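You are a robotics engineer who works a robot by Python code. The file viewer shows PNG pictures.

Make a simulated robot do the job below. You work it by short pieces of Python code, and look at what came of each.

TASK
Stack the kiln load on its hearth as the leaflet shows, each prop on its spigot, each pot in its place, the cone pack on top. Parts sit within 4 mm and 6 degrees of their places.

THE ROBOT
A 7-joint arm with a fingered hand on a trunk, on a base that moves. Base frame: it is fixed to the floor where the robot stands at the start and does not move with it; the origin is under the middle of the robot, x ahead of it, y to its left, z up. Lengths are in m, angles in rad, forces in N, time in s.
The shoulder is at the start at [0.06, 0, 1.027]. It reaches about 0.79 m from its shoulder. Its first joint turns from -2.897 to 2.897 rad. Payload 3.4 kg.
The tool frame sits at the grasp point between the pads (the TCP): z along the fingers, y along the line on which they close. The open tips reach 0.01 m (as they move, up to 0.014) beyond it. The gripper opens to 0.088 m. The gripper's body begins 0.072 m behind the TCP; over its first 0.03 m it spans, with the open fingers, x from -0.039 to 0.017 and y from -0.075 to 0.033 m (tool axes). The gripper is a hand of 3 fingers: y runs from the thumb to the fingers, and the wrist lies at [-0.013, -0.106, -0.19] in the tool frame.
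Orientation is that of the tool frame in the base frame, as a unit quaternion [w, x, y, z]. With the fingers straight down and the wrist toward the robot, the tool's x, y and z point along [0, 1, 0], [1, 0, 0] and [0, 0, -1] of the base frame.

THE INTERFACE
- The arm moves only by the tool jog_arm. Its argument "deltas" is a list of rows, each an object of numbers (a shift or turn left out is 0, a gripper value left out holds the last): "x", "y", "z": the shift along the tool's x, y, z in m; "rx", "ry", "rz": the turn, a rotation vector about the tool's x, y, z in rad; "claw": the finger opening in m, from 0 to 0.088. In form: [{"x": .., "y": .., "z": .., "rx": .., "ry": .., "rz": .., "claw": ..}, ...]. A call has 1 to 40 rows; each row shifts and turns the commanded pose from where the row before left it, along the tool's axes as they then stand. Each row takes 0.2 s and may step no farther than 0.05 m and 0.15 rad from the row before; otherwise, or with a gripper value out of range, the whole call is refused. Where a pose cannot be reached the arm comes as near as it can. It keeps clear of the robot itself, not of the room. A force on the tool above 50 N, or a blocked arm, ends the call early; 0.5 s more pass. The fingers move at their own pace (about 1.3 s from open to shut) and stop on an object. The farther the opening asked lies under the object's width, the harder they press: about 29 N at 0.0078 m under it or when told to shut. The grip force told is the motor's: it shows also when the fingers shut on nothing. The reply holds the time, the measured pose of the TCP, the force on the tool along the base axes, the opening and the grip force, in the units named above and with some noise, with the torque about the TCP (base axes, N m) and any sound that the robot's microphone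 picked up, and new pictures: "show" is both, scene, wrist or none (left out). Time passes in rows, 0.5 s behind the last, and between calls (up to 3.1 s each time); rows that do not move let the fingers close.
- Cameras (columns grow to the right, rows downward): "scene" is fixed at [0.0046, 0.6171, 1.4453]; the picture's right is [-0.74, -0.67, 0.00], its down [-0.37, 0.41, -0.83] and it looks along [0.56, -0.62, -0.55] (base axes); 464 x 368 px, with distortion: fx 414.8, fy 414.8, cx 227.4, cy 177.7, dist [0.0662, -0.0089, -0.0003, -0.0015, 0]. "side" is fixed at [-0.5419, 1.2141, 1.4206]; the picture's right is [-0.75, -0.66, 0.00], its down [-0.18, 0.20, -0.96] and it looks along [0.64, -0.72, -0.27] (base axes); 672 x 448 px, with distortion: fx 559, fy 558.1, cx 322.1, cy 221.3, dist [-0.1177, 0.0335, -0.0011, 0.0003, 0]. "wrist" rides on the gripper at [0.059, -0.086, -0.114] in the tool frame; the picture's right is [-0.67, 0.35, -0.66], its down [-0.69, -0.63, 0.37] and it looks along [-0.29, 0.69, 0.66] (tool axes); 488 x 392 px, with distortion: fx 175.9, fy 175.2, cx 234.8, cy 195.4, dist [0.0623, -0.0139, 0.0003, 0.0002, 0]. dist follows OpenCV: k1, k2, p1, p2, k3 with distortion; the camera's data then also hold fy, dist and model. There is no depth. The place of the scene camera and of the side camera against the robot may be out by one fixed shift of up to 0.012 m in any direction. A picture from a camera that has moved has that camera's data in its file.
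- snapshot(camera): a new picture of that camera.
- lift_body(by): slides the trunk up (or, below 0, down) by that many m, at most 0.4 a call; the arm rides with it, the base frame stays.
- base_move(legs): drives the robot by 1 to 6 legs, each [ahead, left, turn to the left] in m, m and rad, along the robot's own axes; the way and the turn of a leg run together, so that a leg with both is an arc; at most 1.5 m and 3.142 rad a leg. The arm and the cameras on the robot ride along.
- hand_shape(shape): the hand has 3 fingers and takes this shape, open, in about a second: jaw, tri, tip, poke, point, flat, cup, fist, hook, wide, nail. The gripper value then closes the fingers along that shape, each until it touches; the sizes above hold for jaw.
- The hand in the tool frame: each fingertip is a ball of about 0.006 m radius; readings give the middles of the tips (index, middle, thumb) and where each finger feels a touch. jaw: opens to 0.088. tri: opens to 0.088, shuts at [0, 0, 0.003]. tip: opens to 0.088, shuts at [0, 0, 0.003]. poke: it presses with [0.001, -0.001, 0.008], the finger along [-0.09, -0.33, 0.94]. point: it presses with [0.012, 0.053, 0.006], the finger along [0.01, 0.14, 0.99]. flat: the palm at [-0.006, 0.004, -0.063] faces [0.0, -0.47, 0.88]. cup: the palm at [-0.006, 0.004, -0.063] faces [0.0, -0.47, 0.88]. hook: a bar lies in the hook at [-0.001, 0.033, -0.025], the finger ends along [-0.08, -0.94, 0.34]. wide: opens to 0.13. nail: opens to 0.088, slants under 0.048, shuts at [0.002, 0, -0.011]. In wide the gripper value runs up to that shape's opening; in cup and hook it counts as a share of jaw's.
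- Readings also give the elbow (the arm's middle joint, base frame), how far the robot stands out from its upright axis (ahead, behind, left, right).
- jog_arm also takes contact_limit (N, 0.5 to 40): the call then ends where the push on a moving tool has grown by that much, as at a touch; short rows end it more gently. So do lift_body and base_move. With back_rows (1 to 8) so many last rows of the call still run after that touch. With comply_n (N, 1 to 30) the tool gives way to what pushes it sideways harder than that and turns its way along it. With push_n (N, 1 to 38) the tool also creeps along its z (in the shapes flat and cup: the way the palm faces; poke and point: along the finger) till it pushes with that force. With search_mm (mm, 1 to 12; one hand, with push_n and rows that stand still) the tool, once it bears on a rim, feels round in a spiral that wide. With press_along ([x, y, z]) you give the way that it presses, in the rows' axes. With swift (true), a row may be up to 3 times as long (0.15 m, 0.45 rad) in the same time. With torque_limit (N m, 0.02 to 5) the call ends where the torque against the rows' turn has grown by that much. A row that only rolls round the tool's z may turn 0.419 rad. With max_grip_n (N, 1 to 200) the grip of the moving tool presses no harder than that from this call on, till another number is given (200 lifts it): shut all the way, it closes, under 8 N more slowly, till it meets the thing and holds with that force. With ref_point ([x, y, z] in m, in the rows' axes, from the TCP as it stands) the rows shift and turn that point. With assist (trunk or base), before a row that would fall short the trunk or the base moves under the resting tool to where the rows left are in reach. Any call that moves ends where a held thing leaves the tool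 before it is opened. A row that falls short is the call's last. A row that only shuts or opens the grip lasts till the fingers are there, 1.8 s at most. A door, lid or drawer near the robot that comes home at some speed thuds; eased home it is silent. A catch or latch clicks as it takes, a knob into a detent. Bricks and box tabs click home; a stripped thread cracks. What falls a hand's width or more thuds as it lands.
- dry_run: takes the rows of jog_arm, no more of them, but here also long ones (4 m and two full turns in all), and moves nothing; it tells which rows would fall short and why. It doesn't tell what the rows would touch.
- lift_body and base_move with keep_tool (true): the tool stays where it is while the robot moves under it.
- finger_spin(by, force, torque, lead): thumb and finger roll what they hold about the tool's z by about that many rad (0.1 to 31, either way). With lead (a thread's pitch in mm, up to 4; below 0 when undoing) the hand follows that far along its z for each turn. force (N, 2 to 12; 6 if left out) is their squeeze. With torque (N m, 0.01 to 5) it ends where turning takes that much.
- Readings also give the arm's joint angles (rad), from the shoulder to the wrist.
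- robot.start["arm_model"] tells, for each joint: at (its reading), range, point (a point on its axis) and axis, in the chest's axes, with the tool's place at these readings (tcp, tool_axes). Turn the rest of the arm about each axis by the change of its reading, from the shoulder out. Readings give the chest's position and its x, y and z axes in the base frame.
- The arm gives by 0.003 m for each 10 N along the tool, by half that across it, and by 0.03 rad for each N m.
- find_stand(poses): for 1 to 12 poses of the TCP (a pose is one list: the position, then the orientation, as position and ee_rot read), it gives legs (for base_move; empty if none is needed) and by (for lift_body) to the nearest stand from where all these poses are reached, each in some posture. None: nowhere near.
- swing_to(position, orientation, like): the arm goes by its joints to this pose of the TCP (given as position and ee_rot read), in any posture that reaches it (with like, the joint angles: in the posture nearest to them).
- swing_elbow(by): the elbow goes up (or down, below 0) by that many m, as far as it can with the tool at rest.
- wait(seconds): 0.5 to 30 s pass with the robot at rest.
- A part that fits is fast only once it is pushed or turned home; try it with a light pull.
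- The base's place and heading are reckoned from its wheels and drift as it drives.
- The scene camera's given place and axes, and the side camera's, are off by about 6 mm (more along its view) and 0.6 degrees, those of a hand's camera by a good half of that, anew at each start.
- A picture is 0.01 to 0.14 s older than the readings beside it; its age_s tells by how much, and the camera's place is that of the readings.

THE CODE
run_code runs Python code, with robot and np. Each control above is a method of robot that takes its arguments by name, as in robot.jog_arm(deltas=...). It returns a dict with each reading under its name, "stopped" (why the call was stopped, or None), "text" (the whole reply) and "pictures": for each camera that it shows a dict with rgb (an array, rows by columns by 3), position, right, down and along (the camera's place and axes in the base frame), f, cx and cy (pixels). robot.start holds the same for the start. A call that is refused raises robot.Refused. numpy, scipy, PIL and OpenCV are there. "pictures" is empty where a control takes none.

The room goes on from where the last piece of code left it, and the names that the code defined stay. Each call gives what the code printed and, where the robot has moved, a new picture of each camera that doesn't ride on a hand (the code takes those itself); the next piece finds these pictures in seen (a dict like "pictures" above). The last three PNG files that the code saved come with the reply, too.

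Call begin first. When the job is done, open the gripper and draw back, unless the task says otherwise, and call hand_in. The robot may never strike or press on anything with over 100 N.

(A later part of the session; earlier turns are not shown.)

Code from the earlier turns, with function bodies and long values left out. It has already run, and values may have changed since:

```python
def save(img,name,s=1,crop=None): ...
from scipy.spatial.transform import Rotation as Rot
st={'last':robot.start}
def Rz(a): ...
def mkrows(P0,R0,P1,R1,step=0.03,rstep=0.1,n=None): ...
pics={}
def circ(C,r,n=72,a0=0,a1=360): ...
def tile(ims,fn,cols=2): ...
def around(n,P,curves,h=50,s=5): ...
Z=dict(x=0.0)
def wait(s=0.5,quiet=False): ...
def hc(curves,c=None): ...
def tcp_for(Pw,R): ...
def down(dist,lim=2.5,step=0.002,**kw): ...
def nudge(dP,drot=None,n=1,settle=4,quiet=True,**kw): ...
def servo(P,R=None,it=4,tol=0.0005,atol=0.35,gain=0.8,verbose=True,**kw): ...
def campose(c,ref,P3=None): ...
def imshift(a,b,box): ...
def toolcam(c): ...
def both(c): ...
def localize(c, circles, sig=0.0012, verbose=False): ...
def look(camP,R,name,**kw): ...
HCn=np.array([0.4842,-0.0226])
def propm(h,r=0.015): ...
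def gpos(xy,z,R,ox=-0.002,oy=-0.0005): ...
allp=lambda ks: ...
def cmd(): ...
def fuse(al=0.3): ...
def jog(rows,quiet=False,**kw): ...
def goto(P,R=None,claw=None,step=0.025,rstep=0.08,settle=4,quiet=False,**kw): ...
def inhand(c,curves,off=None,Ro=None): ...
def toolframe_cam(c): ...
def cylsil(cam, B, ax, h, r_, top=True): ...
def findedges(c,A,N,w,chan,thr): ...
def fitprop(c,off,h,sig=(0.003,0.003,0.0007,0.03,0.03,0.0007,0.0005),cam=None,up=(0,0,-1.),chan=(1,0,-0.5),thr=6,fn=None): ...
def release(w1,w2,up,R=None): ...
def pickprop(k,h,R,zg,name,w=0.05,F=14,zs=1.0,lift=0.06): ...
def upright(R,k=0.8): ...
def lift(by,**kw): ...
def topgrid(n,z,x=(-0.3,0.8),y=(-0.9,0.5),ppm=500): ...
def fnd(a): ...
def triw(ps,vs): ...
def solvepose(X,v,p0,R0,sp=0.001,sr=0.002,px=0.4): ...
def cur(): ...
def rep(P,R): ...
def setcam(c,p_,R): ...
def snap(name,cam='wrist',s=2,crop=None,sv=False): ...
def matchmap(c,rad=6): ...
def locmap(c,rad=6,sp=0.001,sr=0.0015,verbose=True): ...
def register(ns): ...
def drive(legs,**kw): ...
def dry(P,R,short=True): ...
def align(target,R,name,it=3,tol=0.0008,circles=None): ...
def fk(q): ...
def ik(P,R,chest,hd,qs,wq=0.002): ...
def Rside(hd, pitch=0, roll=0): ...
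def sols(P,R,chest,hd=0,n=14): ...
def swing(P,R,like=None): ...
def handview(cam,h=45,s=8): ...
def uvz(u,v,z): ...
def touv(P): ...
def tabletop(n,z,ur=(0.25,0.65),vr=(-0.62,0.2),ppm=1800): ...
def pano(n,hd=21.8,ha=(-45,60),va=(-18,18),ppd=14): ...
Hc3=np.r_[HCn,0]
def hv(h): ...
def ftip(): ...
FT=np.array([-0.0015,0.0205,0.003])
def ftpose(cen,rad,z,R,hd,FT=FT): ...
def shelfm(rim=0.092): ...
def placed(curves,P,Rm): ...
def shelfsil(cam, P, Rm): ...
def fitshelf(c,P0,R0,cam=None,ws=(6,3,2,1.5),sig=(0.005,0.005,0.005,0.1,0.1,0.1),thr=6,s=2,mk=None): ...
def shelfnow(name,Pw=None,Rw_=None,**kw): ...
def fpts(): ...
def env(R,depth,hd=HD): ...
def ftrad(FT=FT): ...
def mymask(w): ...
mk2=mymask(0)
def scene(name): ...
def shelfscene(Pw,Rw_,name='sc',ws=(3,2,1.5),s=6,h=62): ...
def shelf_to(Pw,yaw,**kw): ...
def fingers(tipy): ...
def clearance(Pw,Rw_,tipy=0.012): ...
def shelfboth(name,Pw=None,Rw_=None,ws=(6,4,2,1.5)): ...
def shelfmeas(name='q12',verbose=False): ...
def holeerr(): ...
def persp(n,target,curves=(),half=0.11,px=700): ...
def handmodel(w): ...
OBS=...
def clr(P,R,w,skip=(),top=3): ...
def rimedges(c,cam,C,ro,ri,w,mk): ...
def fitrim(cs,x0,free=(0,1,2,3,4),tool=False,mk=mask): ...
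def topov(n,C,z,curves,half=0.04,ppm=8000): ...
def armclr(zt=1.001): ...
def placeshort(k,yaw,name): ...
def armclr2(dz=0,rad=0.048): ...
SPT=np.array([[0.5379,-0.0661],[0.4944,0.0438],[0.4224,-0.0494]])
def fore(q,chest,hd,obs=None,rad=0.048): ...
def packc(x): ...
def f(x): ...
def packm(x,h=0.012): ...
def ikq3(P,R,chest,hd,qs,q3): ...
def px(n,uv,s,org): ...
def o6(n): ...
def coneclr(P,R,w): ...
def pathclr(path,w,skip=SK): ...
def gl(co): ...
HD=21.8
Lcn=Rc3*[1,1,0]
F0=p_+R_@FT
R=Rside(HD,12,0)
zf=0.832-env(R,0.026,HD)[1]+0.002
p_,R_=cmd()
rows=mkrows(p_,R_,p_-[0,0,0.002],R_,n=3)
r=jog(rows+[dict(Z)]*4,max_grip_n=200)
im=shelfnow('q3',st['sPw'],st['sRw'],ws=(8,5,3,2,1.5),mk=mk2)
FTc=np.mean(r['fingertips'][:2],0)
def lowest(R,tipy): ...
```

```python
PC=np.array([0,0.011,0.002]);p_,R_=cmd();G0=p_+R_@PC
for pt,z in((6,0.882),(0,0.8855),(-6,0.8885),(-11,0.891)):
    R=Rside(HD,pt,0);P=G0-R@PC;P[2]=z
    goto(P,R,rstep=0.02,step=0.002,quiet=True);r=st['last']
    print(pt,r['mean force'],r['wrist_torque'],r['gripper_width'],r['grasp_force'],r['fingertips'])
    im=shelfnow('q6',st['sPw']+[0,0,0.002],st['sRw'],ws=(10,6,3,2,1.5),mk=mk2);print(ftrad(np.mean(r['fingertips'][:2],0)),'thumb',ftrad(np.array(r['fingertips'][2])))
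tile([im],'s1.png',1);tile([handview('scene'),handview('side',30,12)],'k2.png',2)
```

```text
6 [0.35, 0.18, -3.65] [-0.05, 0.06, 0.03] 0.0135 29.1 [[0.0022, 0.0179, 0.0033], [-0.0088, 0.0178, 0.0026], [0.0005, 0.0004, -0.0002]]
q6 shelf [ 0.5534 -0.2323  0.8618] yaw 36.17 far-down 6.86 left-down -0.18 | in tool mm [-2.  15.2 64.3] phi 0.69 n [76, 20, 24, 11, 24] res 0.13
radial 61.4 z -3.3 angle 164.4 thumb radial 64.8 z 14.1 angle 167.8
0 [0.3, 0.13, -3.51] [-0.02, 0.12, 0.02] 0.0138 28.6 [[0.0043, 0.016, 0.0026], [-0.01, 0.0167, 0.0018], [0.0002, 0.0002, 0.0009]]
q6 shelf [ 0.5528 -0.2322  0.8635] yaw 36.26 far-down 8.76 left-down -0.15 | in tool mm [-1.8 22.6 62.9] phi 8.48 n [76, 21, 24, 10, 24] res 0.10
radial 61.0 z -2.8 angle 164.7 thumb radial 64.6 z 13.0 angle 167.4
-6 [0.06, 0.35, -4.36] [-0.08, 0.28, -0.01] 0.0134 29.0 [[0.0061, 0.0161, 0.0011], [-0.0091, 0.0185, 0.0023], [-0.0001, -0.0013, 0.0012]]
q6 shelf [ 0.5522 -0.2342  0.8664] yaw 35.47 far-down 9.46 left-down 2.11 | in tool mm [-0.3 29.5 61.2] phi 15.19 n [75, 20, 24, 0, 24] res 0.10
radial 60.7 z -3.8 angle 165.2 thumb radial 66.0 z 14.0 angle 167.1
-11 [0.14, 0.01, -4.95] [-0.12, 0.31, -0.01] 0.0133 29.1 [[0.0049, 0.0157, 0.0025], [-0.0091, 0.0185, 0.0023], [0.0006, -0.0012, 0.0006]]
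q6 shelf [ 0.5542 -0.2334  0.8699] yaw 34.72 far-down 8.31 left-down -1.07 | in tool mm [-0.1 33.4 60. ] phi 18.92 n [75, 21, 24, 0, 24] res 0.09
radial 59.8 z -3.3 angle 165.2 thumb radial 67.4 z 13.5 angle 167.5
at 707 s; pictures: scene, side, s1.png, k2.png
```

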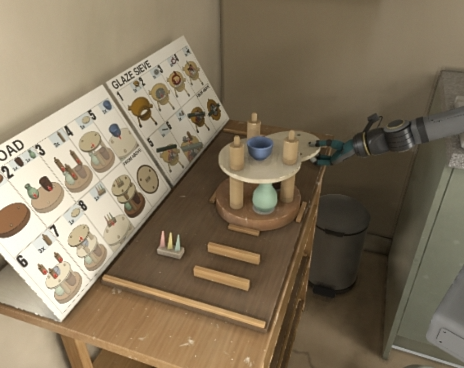

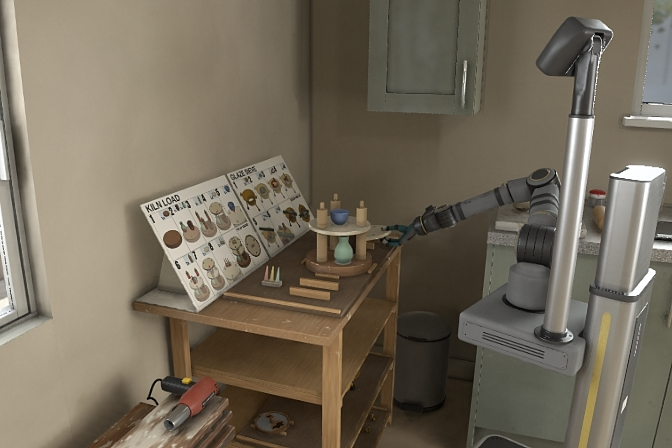

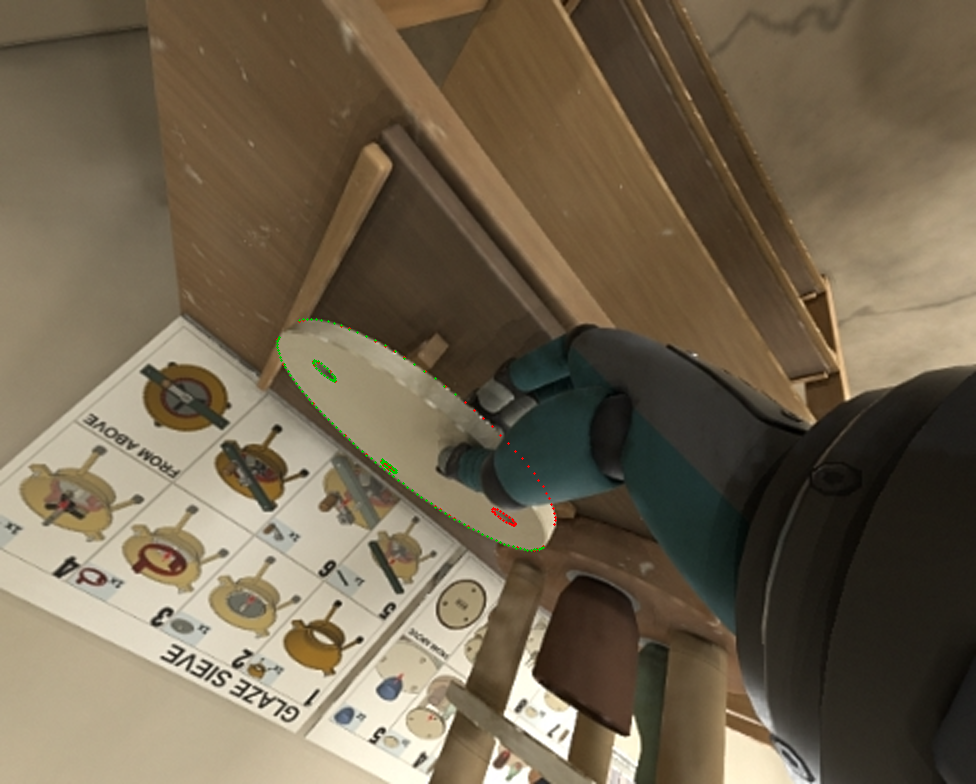

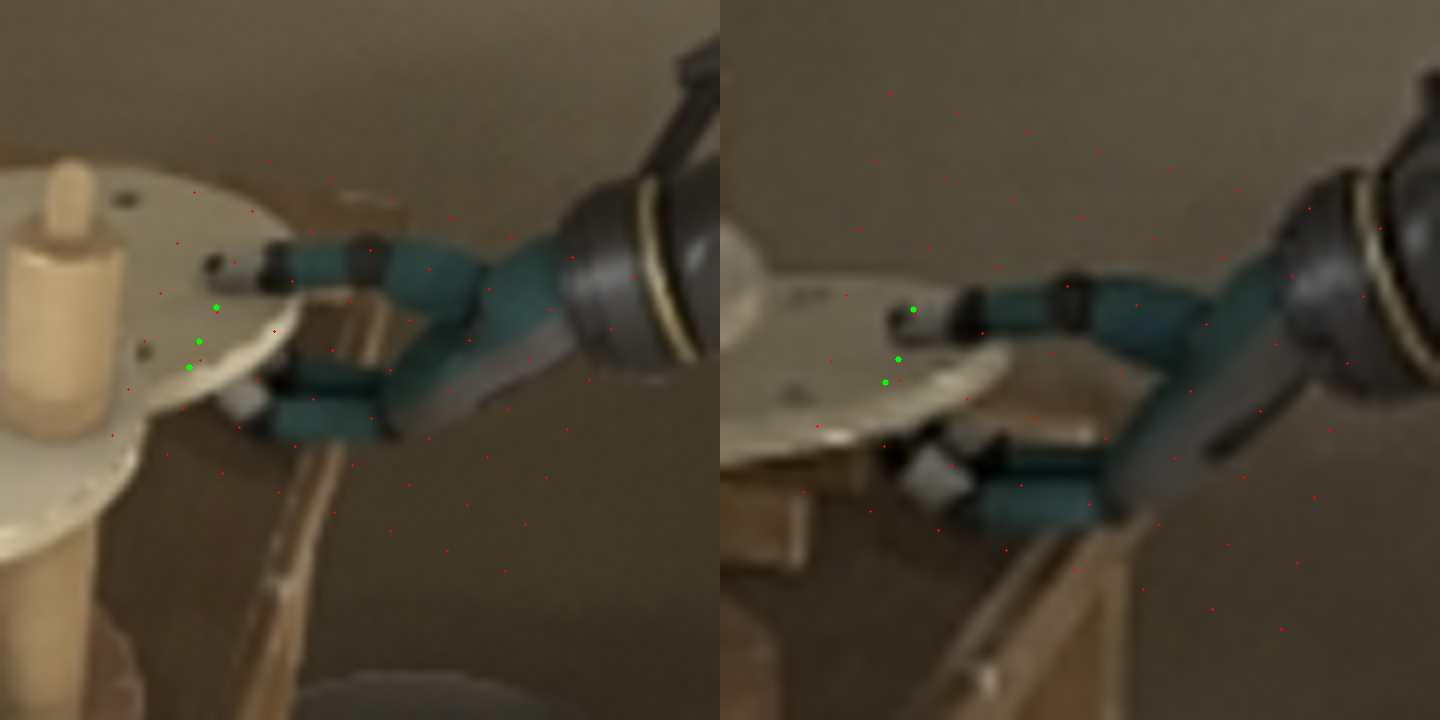

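```python
R=Rside(HD,-19,0);P=G0-R@PC;P[2]=0.896
goto(P,R,rstep=0.012,step=0.002,quiet=True)
for i in range(3):
    r=wait(2,True);print(r['t'],r['mean force'],r['wrist_torque'],r['gripper_width'],r['grasp_force'],r['fingertips'])
    im=shelfnow('q7',ws=(4,3,2,1.5),mk=mk2,s=3);print(ftrad(np.mean(r['fingertips'][:2],0)),'thumb',ftrad(np.array(r['fingertips'][2])))
def under(tipy=None):
    tipy=np.mean(st['last']['fingertips'][:2],0)[1] if tipy is None else tipy
    X,r_=fingers(tipy);W=(X-st['sP'])@st['sR'];a=np.hypot(W[:,0],W[:,1])-0.092;b=W[:,2]+0.0549
    dl=np.where((a>0)&(b>0),np.hypot(a,b),np.maximum(a,b))-r_
    dp=[(np.hypot(*(W[:,:2]-0.068*hv(a_)[:2]).T)-0.015-r_).min() for a_ in(0,120,240)]
    return np.round(np.r_[dl.min(),dp]*1000,1)
print(under(),under(0.019))
tile([im[450:950,350:900]],'s1.png',1)
```

```text
712.5 [0.07, 0.13, -5.04] [-0.09, 0.35, -0.03] 0.0141 29.2 [[0.0036, 0.0171, 0.0023], [-0.0091, 0.0185, 0.0023], [0.0015, -0.0011, 0.0007]]
q7 shelf [ 0.555 -0.234  0.886] yaw 34.86 far-down -0.58 left-down -1.54 | in tool mm [-0.2 33.9 60.2] phi 18.75 n [34, 21, 24, 0, 24] res 0.16
radial 60.1 z -3.5 angle 164.3 thumb radial 67.6 z 14.0 angle 167.7
714.5 [0.14, -0.06, -5.17] [-0.12, 0.29, -0.03] 0.0135 29.3 [[0.0036, 0.0171, 0.0023], [-0.0092, 0.0183, 0.0017], [-0.0001, 0.0004, -0.0002]]
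q7 shelf [ 0.5548 -0.2337  0.8857] yaw 35.03 far-down -0.50 left-down -0.66 | in tool mm [-0.5 34.1 60. ] phi 18.84 n [34, 21, 23, 0, 24] res 0.14
radial 60.3 z -3.2 angle 164.3 thumb radial 67.9 z 12.5 angle 166.7
716.5 [-0.06, -0.06, -5.1] [-0.11, 0.35, 0.0] 0.0134 29.0 [[0.0048, 0.0167, 0.0023], [-0.0101, 0.0194, 0.0028], [-0.0001, 0.0004, -0.0002]]
q7 shelf [ 0.5552 -0.2332  0.8859] yaw 35.63 far-down -0.83 left-down -0.13 | in tool mm [-0.9 34.1 60.6] phi 18.50 n [32, 20, 23, 0, 24] res 0.15
radial 60.2 z -3.2 angle 164.2 thumb radial 68.4 z 12.6 angle 166.5
[ 10.5 105.2  21.1  51.4] [ 10.1 104.8  21.   51.1]
at 716 s; pictures: scene, side, s1.png
```

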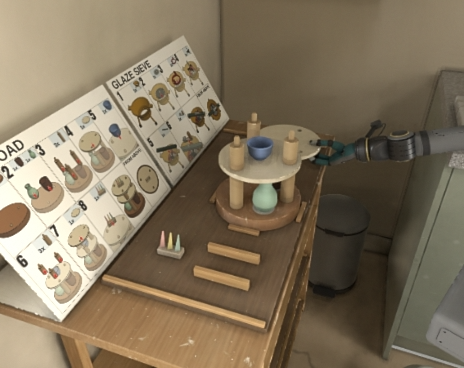

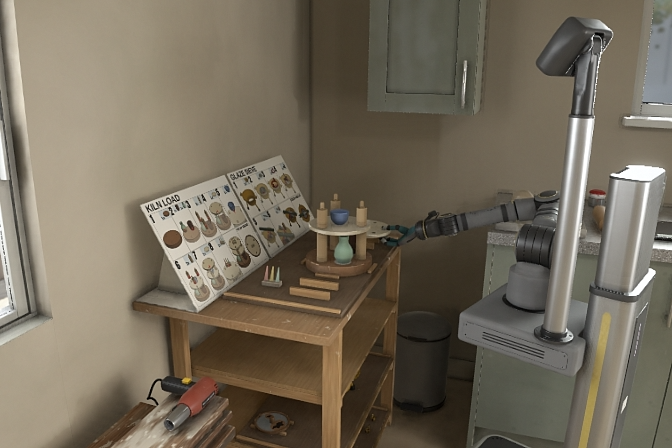

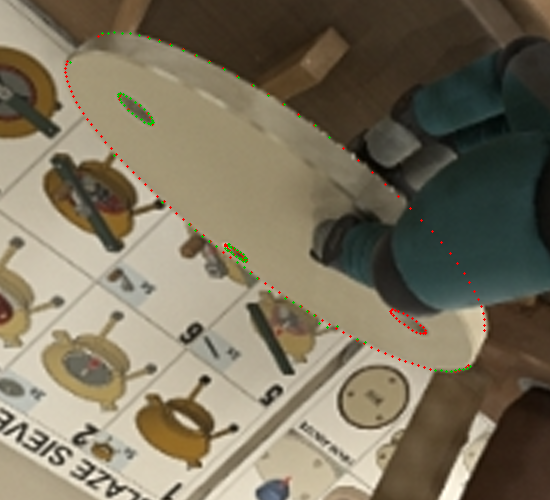

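```python
r=st['last'];print(r['joint angles'],r['elbow'],r['stands out'],r['chest position'])
ch=np.array(r['chest position']);print((fk(r['joint angles'])[2]+ch).round(3))
for Pw,yw in(([0.555,-0.238,1.0],35.6),([0.55,-0.235,1.06],40),([0.52,-0.13,1.06],70),([*HCn,1.05],81.8),([*HCn,1.0185],81.8)):
    R=Rz(yw)@st['sR'].T;dry(np.array(Pw)-R@st['sP'],R)
```

```text
[1.459, 1.361, 1.337, 1.983, 0.243, -0.101, 1.463] [0.0144, -0.4317, 1.0201] [0.624, 0.259, 0.278, 0.321] [-0.1085, -0.1822, 0.9743]
[[-0.048 -0.182  0.821]
 [-0.048 -0.182  0.975]
 [-0.039 -0.258  0.991]
 [ 0.014 -0.433  1.021]
 [ 0.115 -0.419  0.995]
 [ 0.294 -0.325  0.934]
 [ 0.356 -0.3    0.912]]
every row is in reach
every row is in reach
every row is in reach
every row is in reach
every row is in reach
at 716 s; pictures: scene, side
```

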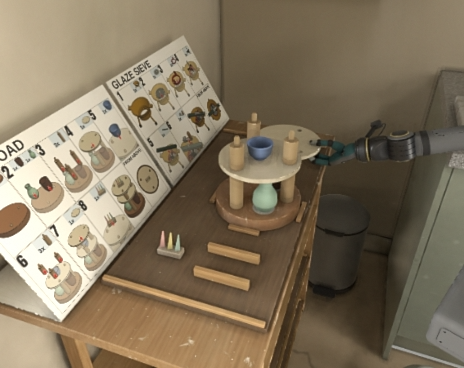

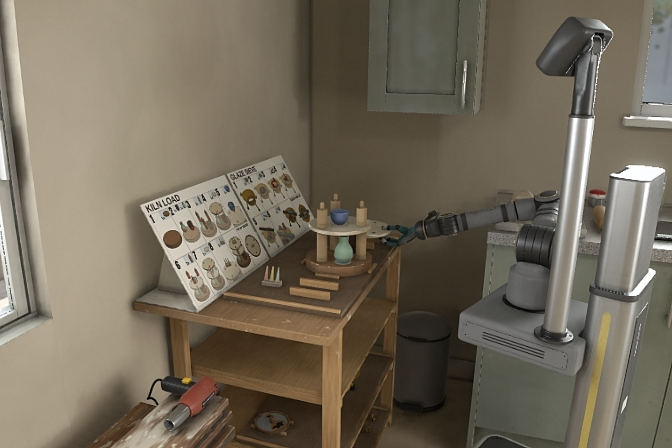

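```python
def arm():
    r=st['last'];p=fk(r['joint angles'])[2]+np.array(r['chest position']);print('   q',r['joint angles'],'elbow',p[3].round(3),p[4].round(3),r['mean force'] if 'mean force' in r else '');return p
Rh=cmd()[1].copy();P0=cmd()[0].copy()
for dz in(0.02,0.06,0.115,0.172):
    goto(P0+[0,0,dz]-hv(HD+90)*0.006,Rh,step=0.006,rstep=0.012,quiet=True);p=arm()
    im=shelfnow('q8',ws=(6,4,2,1.5),mk=mk2,s=3)
    if p[4][2]<0.985: break
shelfmeas()
tile([st['imw']],'s1.png',1);tile([st['ims']],'k2.png',1)
```

```text
q [1.463, 1.288, 1.356, 1.972, 0.286, -0.068, 1.491] elbow [ 0.013 -0.429  1.04 ] [ 0.114 -0.418  1.017] [-0.01, -0.15, -4.99]
q8 shelf [ 0.5563 -0.2386  0.9051] yaw 34.36 far-down -0.75 left-down 0.32 | in tool mm [-0.4 33.6 60. ] phi 18.50 n [48, 21, 20, 0, 24] res 0.16
   q [1.484, 1.143, 1.403, 1.977, 0.37, -0.024, 1.55] elbow [ 0.007 -0.418  1.077] [ 0.11  -0.409  1.058] [-0.06, -0.27, -5.22]
q8 shelf [ 0.5562 -0.239   0.9452] yaw 34.98 far-down -0.23 left-down 0.25 | in tool mm [ 0.2 34.4 59.7] phi 19.10 n [30, 16, 22, 0, 24] res 0.13
   q [1.508, 0.948, 1.452, 1.939, 0.469, 0.08, 1.641] elbow [-0.    -0.394  1.123] [ 0.104 -0.391  1.111] [-0.08, 0.02, -5.14]
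q8 shelf [ 0.5593 -0.2394  0.9985] yaw 31.43 far-down -0.42 left-down -0.14 | in tool mm [ 1.4 33.7 61.2] phi 18.73 n [23, 17, 16, 0, 24] res 0.24
   q [1.538, 0.75, 1.485, 1.854, 0.538, 0.216, 1.763] elbow [-0.008 -0.361  1.163] [ 0.097 -0.367  1.16 ] [-0.29, 0.04, -5.06]
q8 shelf [ 0.5588 -0.2409  1.0557] yaw 34.69 far-down 0.09 left-down 0.12 | in tool mm [ 0.2 34.3 59.1] phi 19.34 n [36, 8, 18, 0, 24] res 0.23
scene [ 0.5596 -0.2434  1.0538] yaw 35.16 n [0.  0.5] 0.08 | wrist [ 0.5574 -0.243   1.056 ] yaw 35.23 n [0.  0.1] | tool [ 1.6 33.4 57.3] phi 19.3
at 726 s; pictures: scene, side, s1.png, k2.png
```

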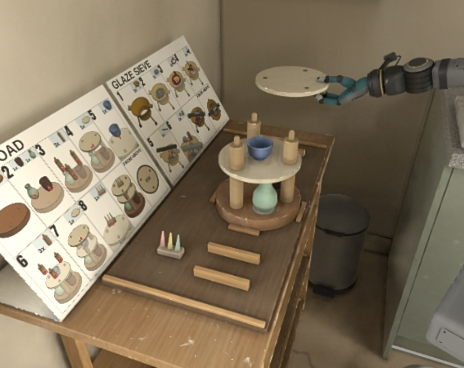

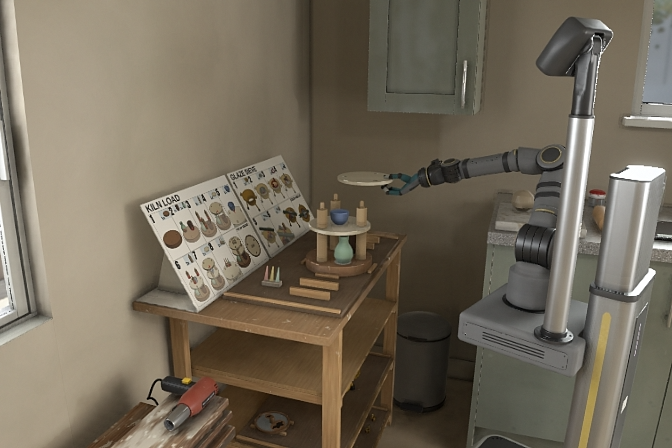

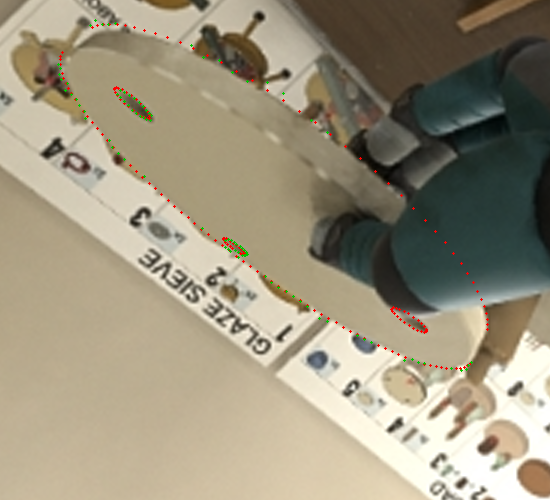

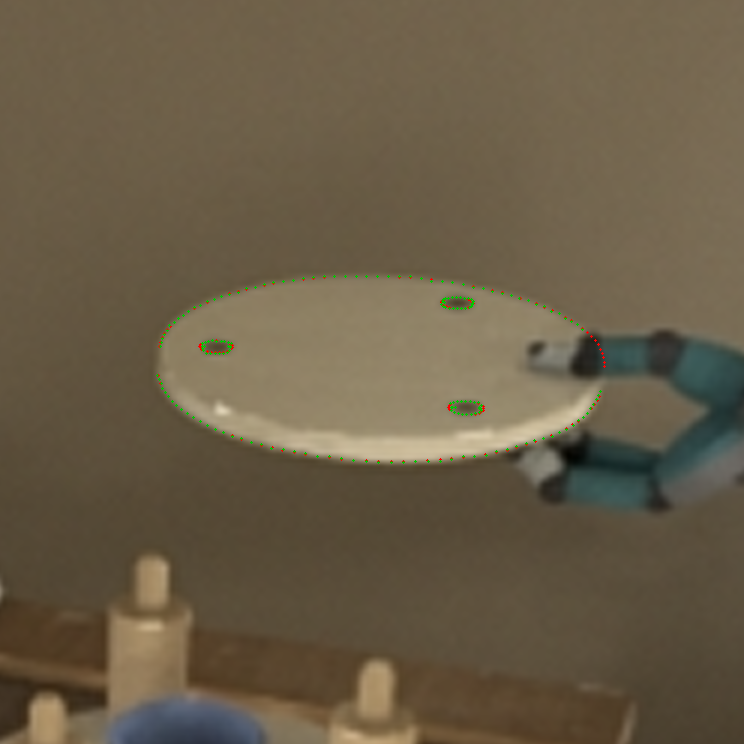

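```python
Rt_=Rz(81.8)@st['sR'].T;HD2=np.degrees(np.arctan2(Rt_[1,2],Rt_[0,2]));print(HD2)
pre=Hc3*[1,1,0]-0.075*hv(HD2)+[0,0,1.064]
def shpose(Pw,yaw):
    R=Rz(yaw)@st['sR'].T;return np.array(Pw)-R@st['sP'],R
mid=np.array([0.515,-0.185,1.066])
pathclr([shpose(mid,55),shpose(pre,81.8),shpose([*HCn,1.056],81.8),shpose([*HCn,1.0185],81.8)],0.021,skip=('shelfR',))
shelf_to(mid,55,step=0.005,rstep=0.014,quiet=True);arm();shelfmeas()
shelf_to(pre,81.8,step=0.005,rstep=0.014,quiet=True);arm();shelfmeas()
tile([st['imw']],'s1.png',1);tile([st['ims']],'k2.png',1)
```

```text
68.24993248884425
('stack', 129)
('upN', 82)
('upN', 25)
('stack', 11)
   q [1.559, 0.836, 1.522, 1.778, 0.433, 0.595, 1.723] elbow [-0.011 -0.376  1.148] [ 0.093 -0.388  1.153] [0.13, 0.3, -5.17]
scene [ 0.512  -0.1847  1.0661] yaw 55.26 n [ 0.7 -0.9] 0.10 | wrist [ 0.5108 -0.1835  1.0679] yaw 56.24 n [ 0.7 -1.3] | tool [ 0.1 34.4 58.2] phi 19.3
   q [1.33, 0.942, 1.468, 1.593, 0.326, 0.993, 1.648] elbow [ 0.036 -0.381  1.123] [ 0.141 -0.388  1.134] [-0.16, 0.15, -5.39]
scene [ 0.4578 -0.0918  1.064 ] yaw 81.01 n [-1.   0.3] 0.08 | wrist [ 0.4571 -0.0918  1.0654] yaw 80.51 n [-0.9  0.1] | tool [ 1.8 34.8 59.4] phi 19.2
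at 740 s; pictures: scene, side, s1.png, k2.png
```

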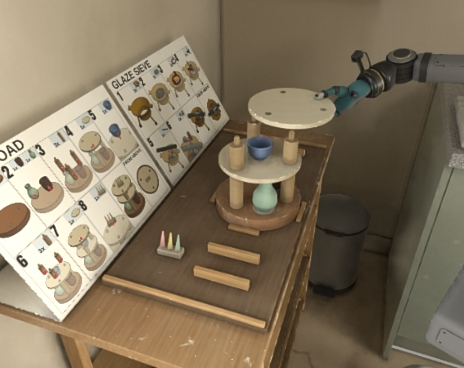

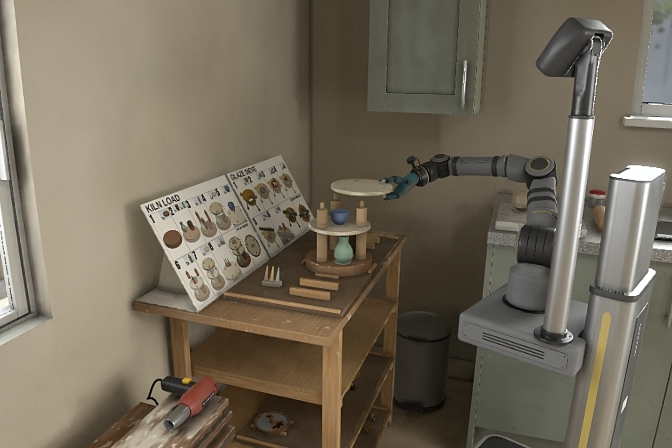

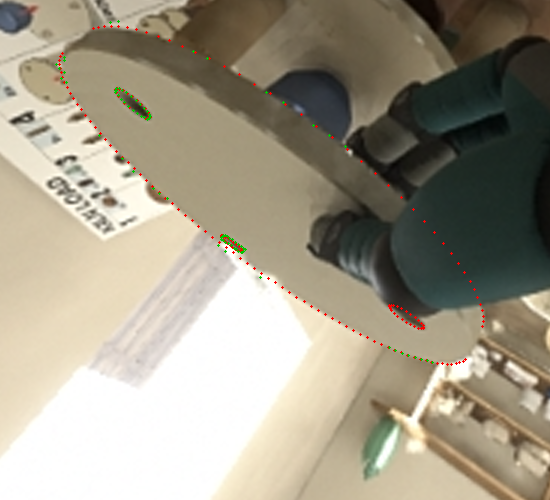

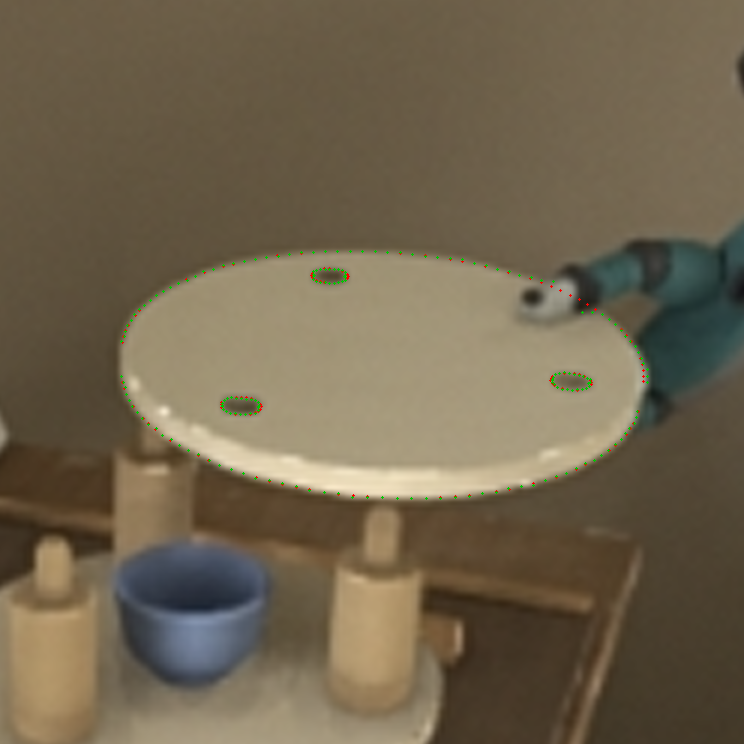

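```python
c=pics['q12s']
ims=[around(c,np.r_[p,1.02],[circ([p[0],p[1],1.0185],0.015,24),circ([p[0],p[1],1.0385],0.004,10),circ([p[0],p[1],1.0185],0.0055,10),circ([p[0],p[1],0.9636],0.015,24)],h=22,s=11) for p in SPT]
save(np.hstack(ims),'a.png',1)
SC0=SPT.mean(0);print(SC0,np.degrees(np.arctan2(*(SPT-SC0).T[::-1])),np.linalg.norm(SPT-SC0,axis=1))
shelf_to(np.r_[SC0,1.06]-0.03*hv(HD2),81.8,step=0.004,rstep=0.01,quiet=True);shelfmeas();print(under())
shelf_to(np.r_[SC0,1.052],81.8,step=0.003,rstep=0.01,quiet=True);shelfmeas();arm()
e,z=holeerr();print('   hole err',np.round(e*1000,1).tolist(),z)
tile([st['ims']],'k2.png',1)
```

```text
[ 0.4849 -0.0239] [ -38.5277   82.0121 -157.8045] [0.0677 0.0684 0.0675]
scene [ 0.4737 -0.0502  1.0589] yaw 81.42 n [0.4 0.2] 0.11 | wrist [ 0.4737 -0.0509  1.0604] yaw 81.36 n [0.5 0. ] | tool [ 1.6 34.9 59. ] phi 19.4
[ 10.4 106.1  21.9  51.2]
scene [ 0.4855 -0.0254  1.0537] yaw 82.17 n [0.3 0.1] 0.10 | wrist [ 0.484  -0.0266  1.0554] yaw 81.84 n [ 0.3 -0. ] | tool [ 1.6 34.5 58.2] phi 19.6
   q [1.119, 0.955, 1.412, 1.553, 0.323, 0.867, 1.681] elbow [ 0.077 -0.362  1.12 ] [ 0.181 -0.354  1.128] [0.03, -0.03, -4.85]
   hole err [[1.3, -1.0], [0.3, -1.7], [-0.0, -1.7]] [1.0535 1.0535 1.054 ]
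at 746 s; pictures: scene, side, a.png, k2.png
```

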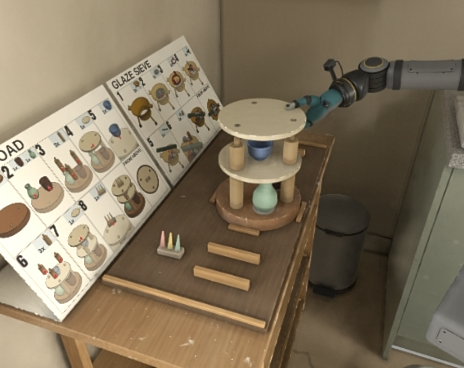

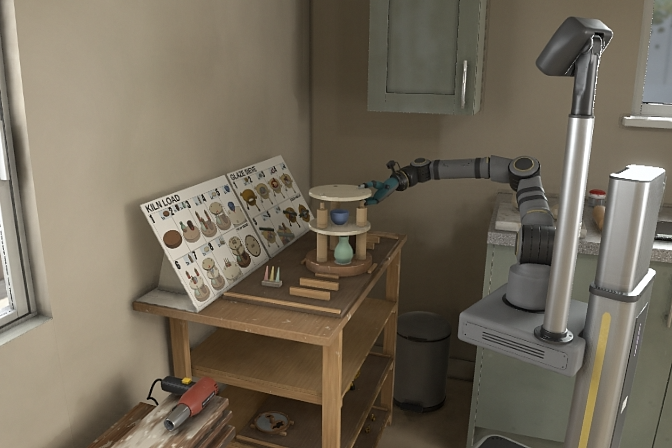

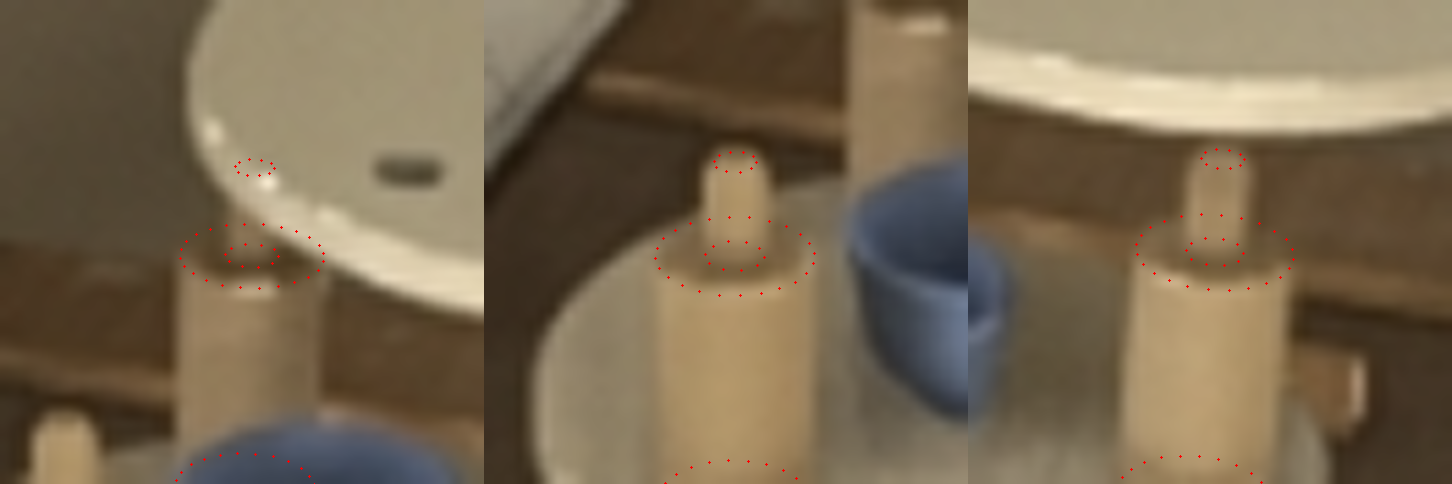

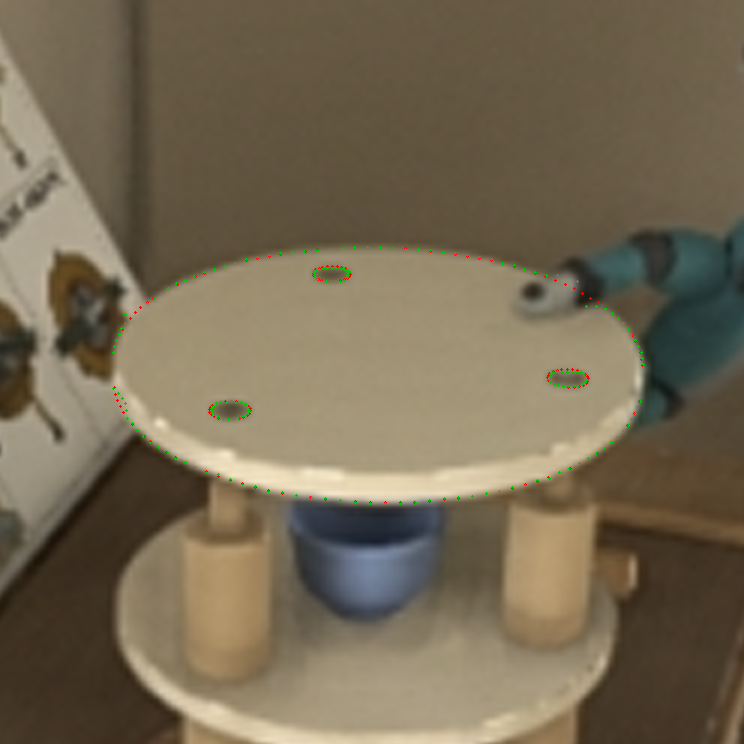

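```python
done=False
for i in range(6):
    shelf_to(np.r_[SC0+[0.0003,0.0002],1.046],81.9,step=0.003,rstep=0.015,quiet=True,settle=1);shelfmeas()
    e,z=holeerr();print('   hole err',np.round(e*1000,1).tolist(),z,st['last']['wrist_force'])
    if np.linalg.norm(e-[0.0003,0.0002],axis=1).max()<0.0015 and np.ptp(z)<0.003:
        r=down(0.016,lim=3,step=0.004);done=True;break
r=wait();print(r['mean force'],r['wrist_torque'])
shelfmeas();e,z=holeerr();print('   hole err',np.round(e*1000,1).tolist(),z,done)
tile([st['imw']],'s1.png',1);tile([st['ims']],'k2.png',1)
```

```text
scene [ 0.4837 -0.0226  1.0464] yaw 82.23 n [-0.1  0. ] 0.09 | wrist [ 0.4838 -0.023   1.0465] yaw 82.26 n [-0.1 -0.1] | tool [ 1.2 35.2 59. ] phi 19.6
   hole err [[-0.4, 1.8], [-1.5, 1.0], [-1.7, 1.0]] [1.0465 1.0464 1.0463] [-0.5, -0.4, -5.1]
scene [ 0.4857 -0.0229  1.046 ] yaw 81.91 n [ 0.1 -0.2] 0.10 | wrist [ 0.4848 -0.0222  1.0465] yaw 82.09 n [ 0.3 -0.3] | tool [ 1.4 35.2 59. ] phi 19.7
   hole err [[1.4, 1.2], [0.9, 0.7], [0.1, 1.1]] [1.0458 1.0462 1.046 ] [-0.2, -0.6, -5.1]
t 749.0 p [ 0.4648 -0.0801  1.0422] F [-0.9, 0.0, -4.9] T [-0.29, 0.1, 0.02] w 0.0143 g 29.5 
t 749.5 p [ 0.4648 -0.08    1.0421] F [-0.4, 0.1, -5.2] T [-0.29, 0.13, 0.01] w 0.0143 g 28.7 
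[-0.31, 0.33, -5.46] [-0.29, 0.13, 0.01]
scene [ 0.4854 -0.0235  1.0305] yaw 81.97 n [ 0.2 -0.3] 0.11 | wrist [ 0.4849 -0.0226  1.031 ] yaw 82.34 n [ 0.2 -0.8] | tool [ 0.5 35.6 60.1] phi 19.4
   hole err [[1.2, 0.6], [0.6, 0.1], [-0.1, 0.4]] [1.0301 1.0308 1.0306] True
at 749 s; pictures: scene, side, s1.png, k2.png
```

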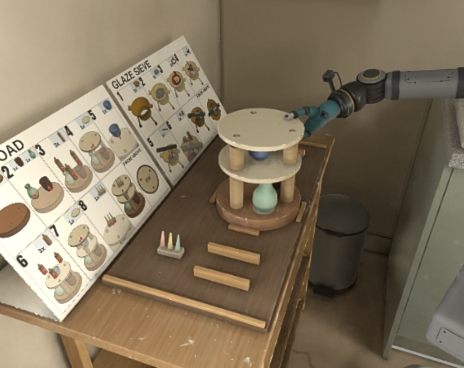

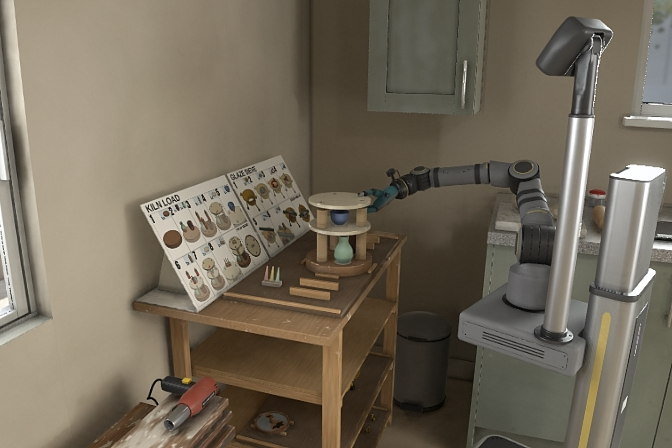

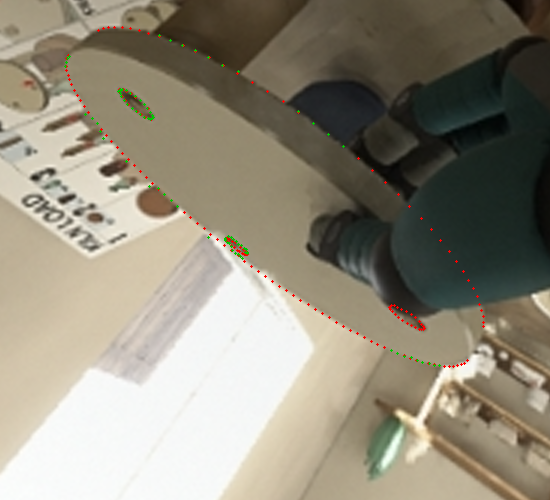

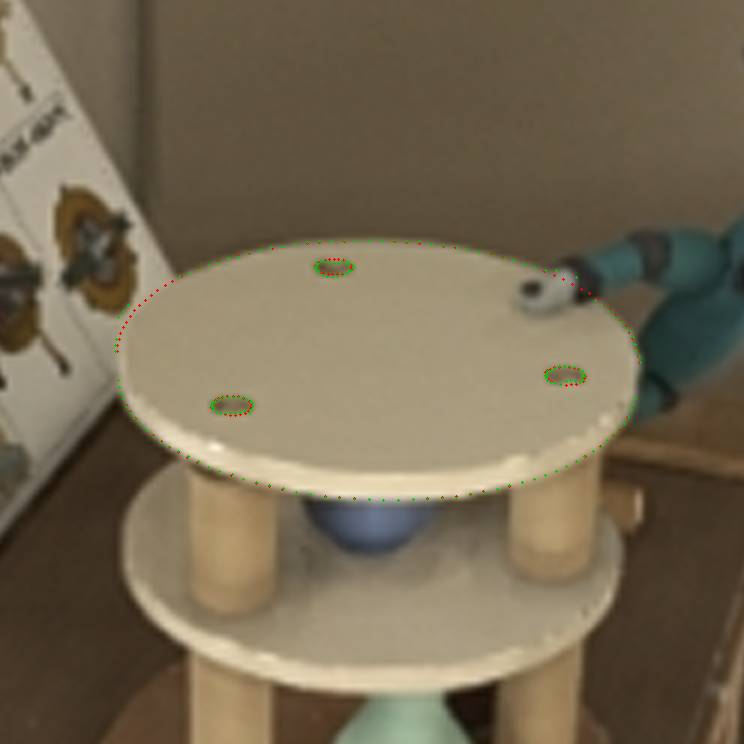

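```python
r=down(0.013,lim=4,step=0.002);r=wait();print(r['mean force'],r['wrist_torque'],r['fingertips'])
shelfmeas();e,z=holeerr();print('   hole err',np.round(e*1000,1).tolist(),z,under(),under(0.021))
tile([st['imw']],'s1.png',1);tile([st['ims']],'k2.png',1)
```

```text
t 751.7 p [ 0.4633 -0.0797  1.0316] F [-0.6, 0.1, -2.9] T [-0.27, 0.07, 0.04] w 0.0142 g 29.4 STOP:stopped in row 8: the force on the tool changed by as much as was asked; the commanded pose now lies on the row's line, as far along as the tool got
t 752.2 p [ 0.4634 -0.0797  1.0317] F [0.4, -0.8, -1.1] T [-0.25, 0.07, 0.0] w 0.0142 g 28.8 
[0.13, -0.05, -2.08] [-0.25, 0.07, 0.0] [[0.0053, 0.0179, 0.0029], [-0.0082, 0.0185, 0.0031], [0.0019, 0.0008, -0.0003]]
scene [ 0.4856 -0.0238  1.0208] yaw 82.94 n [-0.1 -1.1] 0.13 | wrist [ 0.4842 -0.0226  1.021 ] yaw 81.95 n [-0.2 -1.3] | tool [ 0.4 34.3 59.7] phi 18.8
   hole err [[2.1, 1.3], [-0.4, -0.0], [0.5, -0.9]] [1.0201 1.0221 1.0201] [  9.2 104.8  19.   53. ] [  8.  103.5  18.6  52.3]
at 752 s; pictures: scene, side, s1.png, k2.png
```

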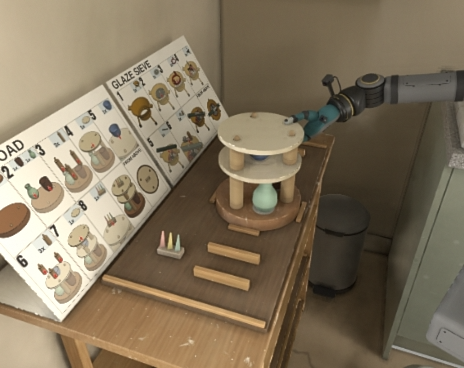

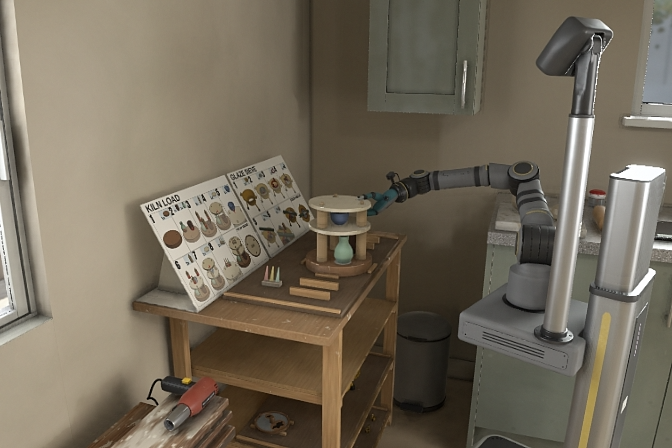

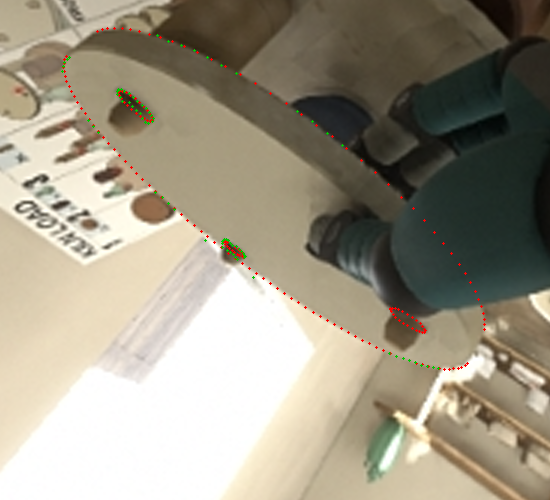

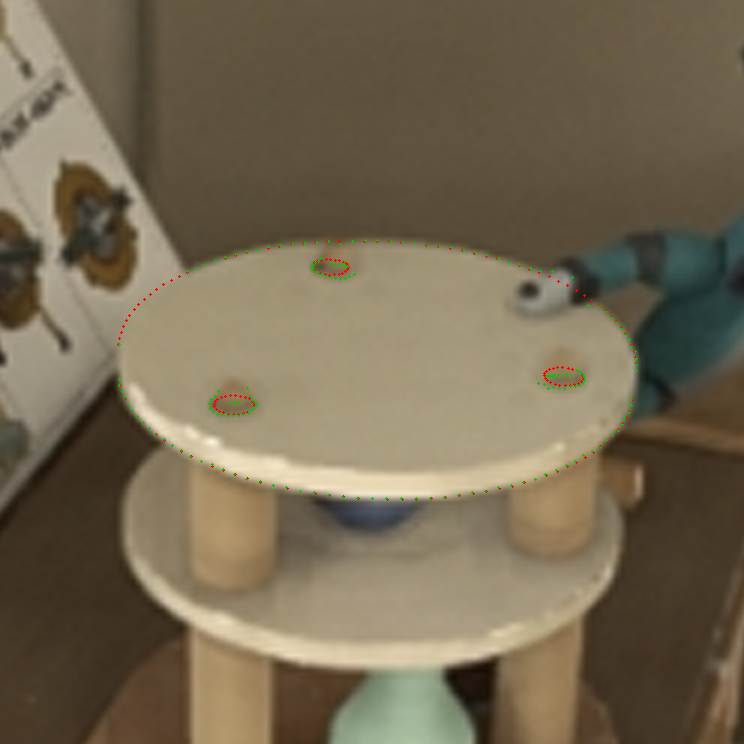

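```python
p_,R_=cmd();G=p_+R_@PC;Rn=Rot.from_rotvec(np.radians(2.0)*hv(HD2+90)).as_matrix()@R_
r=goto(G-Rn@PC,Rn,rstep=0.008,step=0.001,quiet=True);print(r['mean force'],r['wrist_torque'])
r=jog([dict(claw=0.03),dict(Z),dict(Z),dict(Z)]);print(r['mean force'],r['fingertips'],r.get('touch'))
shelfmeas();e,z=holeerr();print('   hole err',np.round(e*1000,1).tolist(),z,under())
print(ftrad(np.mean(r['fingertips'][:2],0)),'thumb',ftrad(np.array(r['fingertips'][2])))
tile([st['imw']],'s1.png',1);tile([st['ims']],'k2.png',1)
```

```text
[0.07, 0.08, -2.34] [-0.23, 0.08, -0.02]
t 755.8 p [ 0.4651 -0.0808  1.033 ] F [0.2, -0.2, 0.1] T [0.02, 0.0, 0.0] w 0.0306 g 0.1 
[0.1, -0.12, -0.79] [[0.0053, 0.0212, 0.0035], [-0.0092, 0.0206, 0.0026], [0.0003, -0.0208, 0.0038]] None
scene [ 0.4858 -0.0236  1.0198] yaw 82.77 n [0.1 0.1] 0.16 | wrist [ 0.4854 -0.0216  1.0203] yaw 82.09 n [ 0.1 -0.4] | tool [ 0.5 34.1 60.7] phi 17.8
   hole err [[2.1, 1.3], [-0.1, 0.2], [0.6, -0.6]] [1.0198 1.0197 1.0199] [  8.6 104.3  19.8  51.9]
radial 59.3 z -6.5 angle 163.7 thumb radial 71.6 z 33.3 angle 166.0
at 756 s; pictures: scene, side, s1.png, k2.png
```

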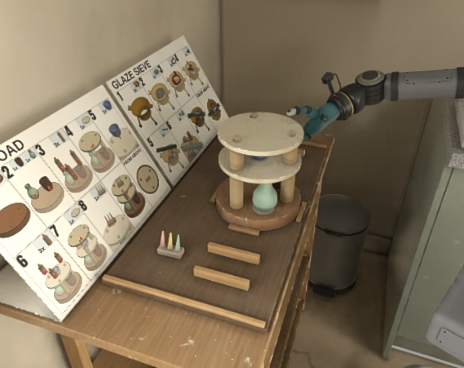

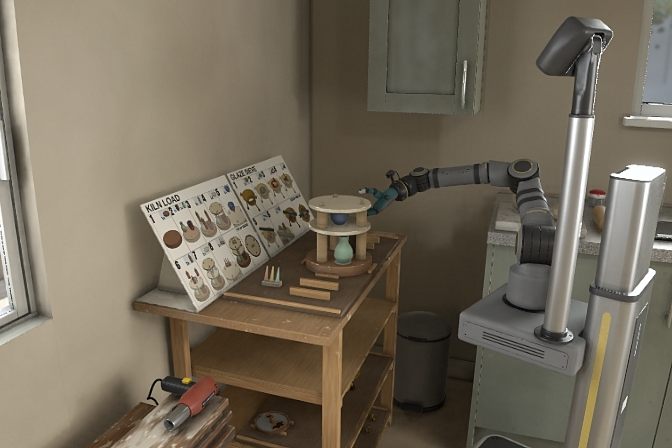

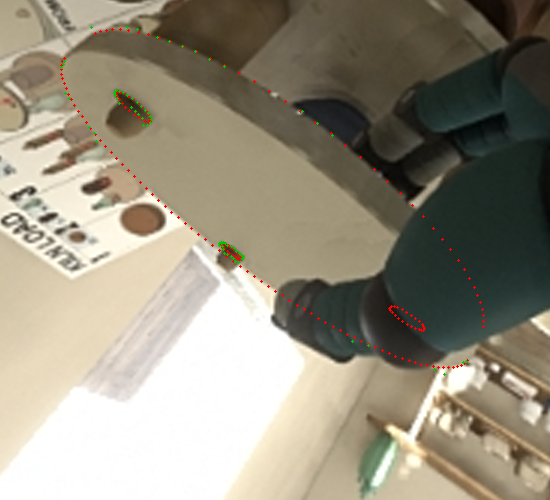

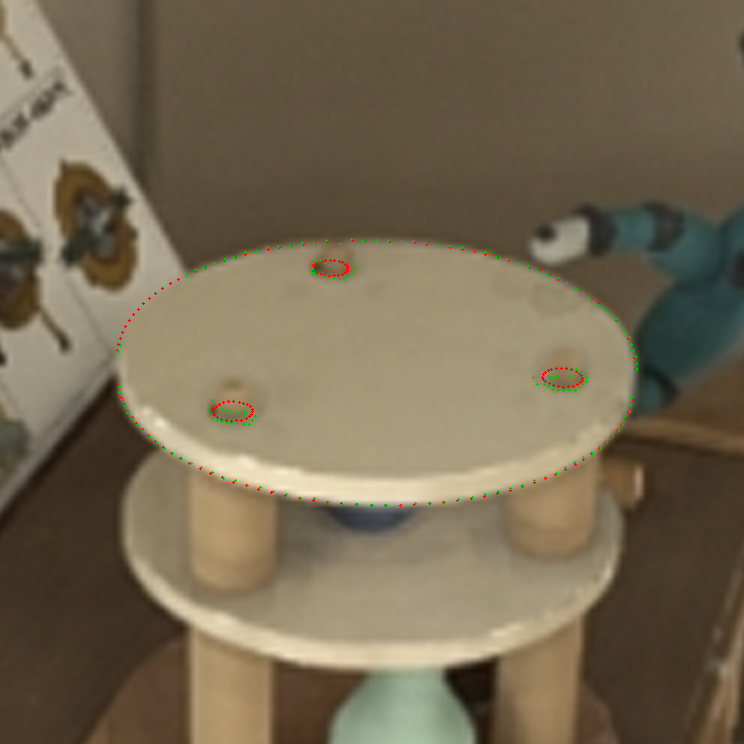

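```python
p_,R_=cmd()
goto(p_-[0,0,0.0035]-0.004*hv(HD2),R_,step=0.002,contact_limit=2,quiet=True)
goto(p_-[0,0,0.0035]-0.065*hv(HD2),R_,step=0.005,contact_limit=2);arm()
OBS.pop('shelfR');OBS['top']=(SC0.copy(),0.092,1.030)
goto(p_+[0,0,0.03]-0.09*hv(HD2),R_,step=0.012,quiet=True)
Pq=np.array([0.38,-0.17,1.15]);Rq=Rside(40,5,0)
pathclr([(Pq,Rq)],0.03,skip=('stack','upR','upL','upN','bowl'))
if dry(Pq,Rq): goto(Pq,Rq,step=0.02);arm()
c=snap('t1',sv=True);locmap(c)
```

```text
t 761.0 p [ 0.4419 -0.1409  1.0287] F [0.0, -0.9, -1.0] T [-0.03, 0.0, -0.01] w 0.0304 g 0.1 
   err mm [-1.1  0.3  0.1] deg [ 0.03 -0.14  0.2 ]
   q [1.283, 0.997, 1.384, 1.637, 0.304, 0.935, 1.576] elbow [ 0.047 -0.386  1.11 ] [ 0.152 -0.39   1.109] [-0.56, 0.07, 0.29]
('top', 52)
every row is in reach
t 766.1 p [ 0.3843 -0.1655  1.1485] F [0.4, 0.0, -0.3] T [-0.01, -0.01, 0.0] w 0.0304 g 0.1 
   err mm [0.3 2.  1.5] deg [-0.06  0.09 -0.07]
   q [2.157, 0.389, 2.143, 1.738, 0.278, 1.004, 2.278] elbow [-0.07  -0.267  1.223] [ 0.028 -0.278  1.261] [-0.19, 0.04, -0.17]
locmap n 154 res 0.39 d mm [-0.  -0.3 -0.8] deg [-0.08  0.04  0.01]
at 766 s; pictures: scene, side, t1.png
```

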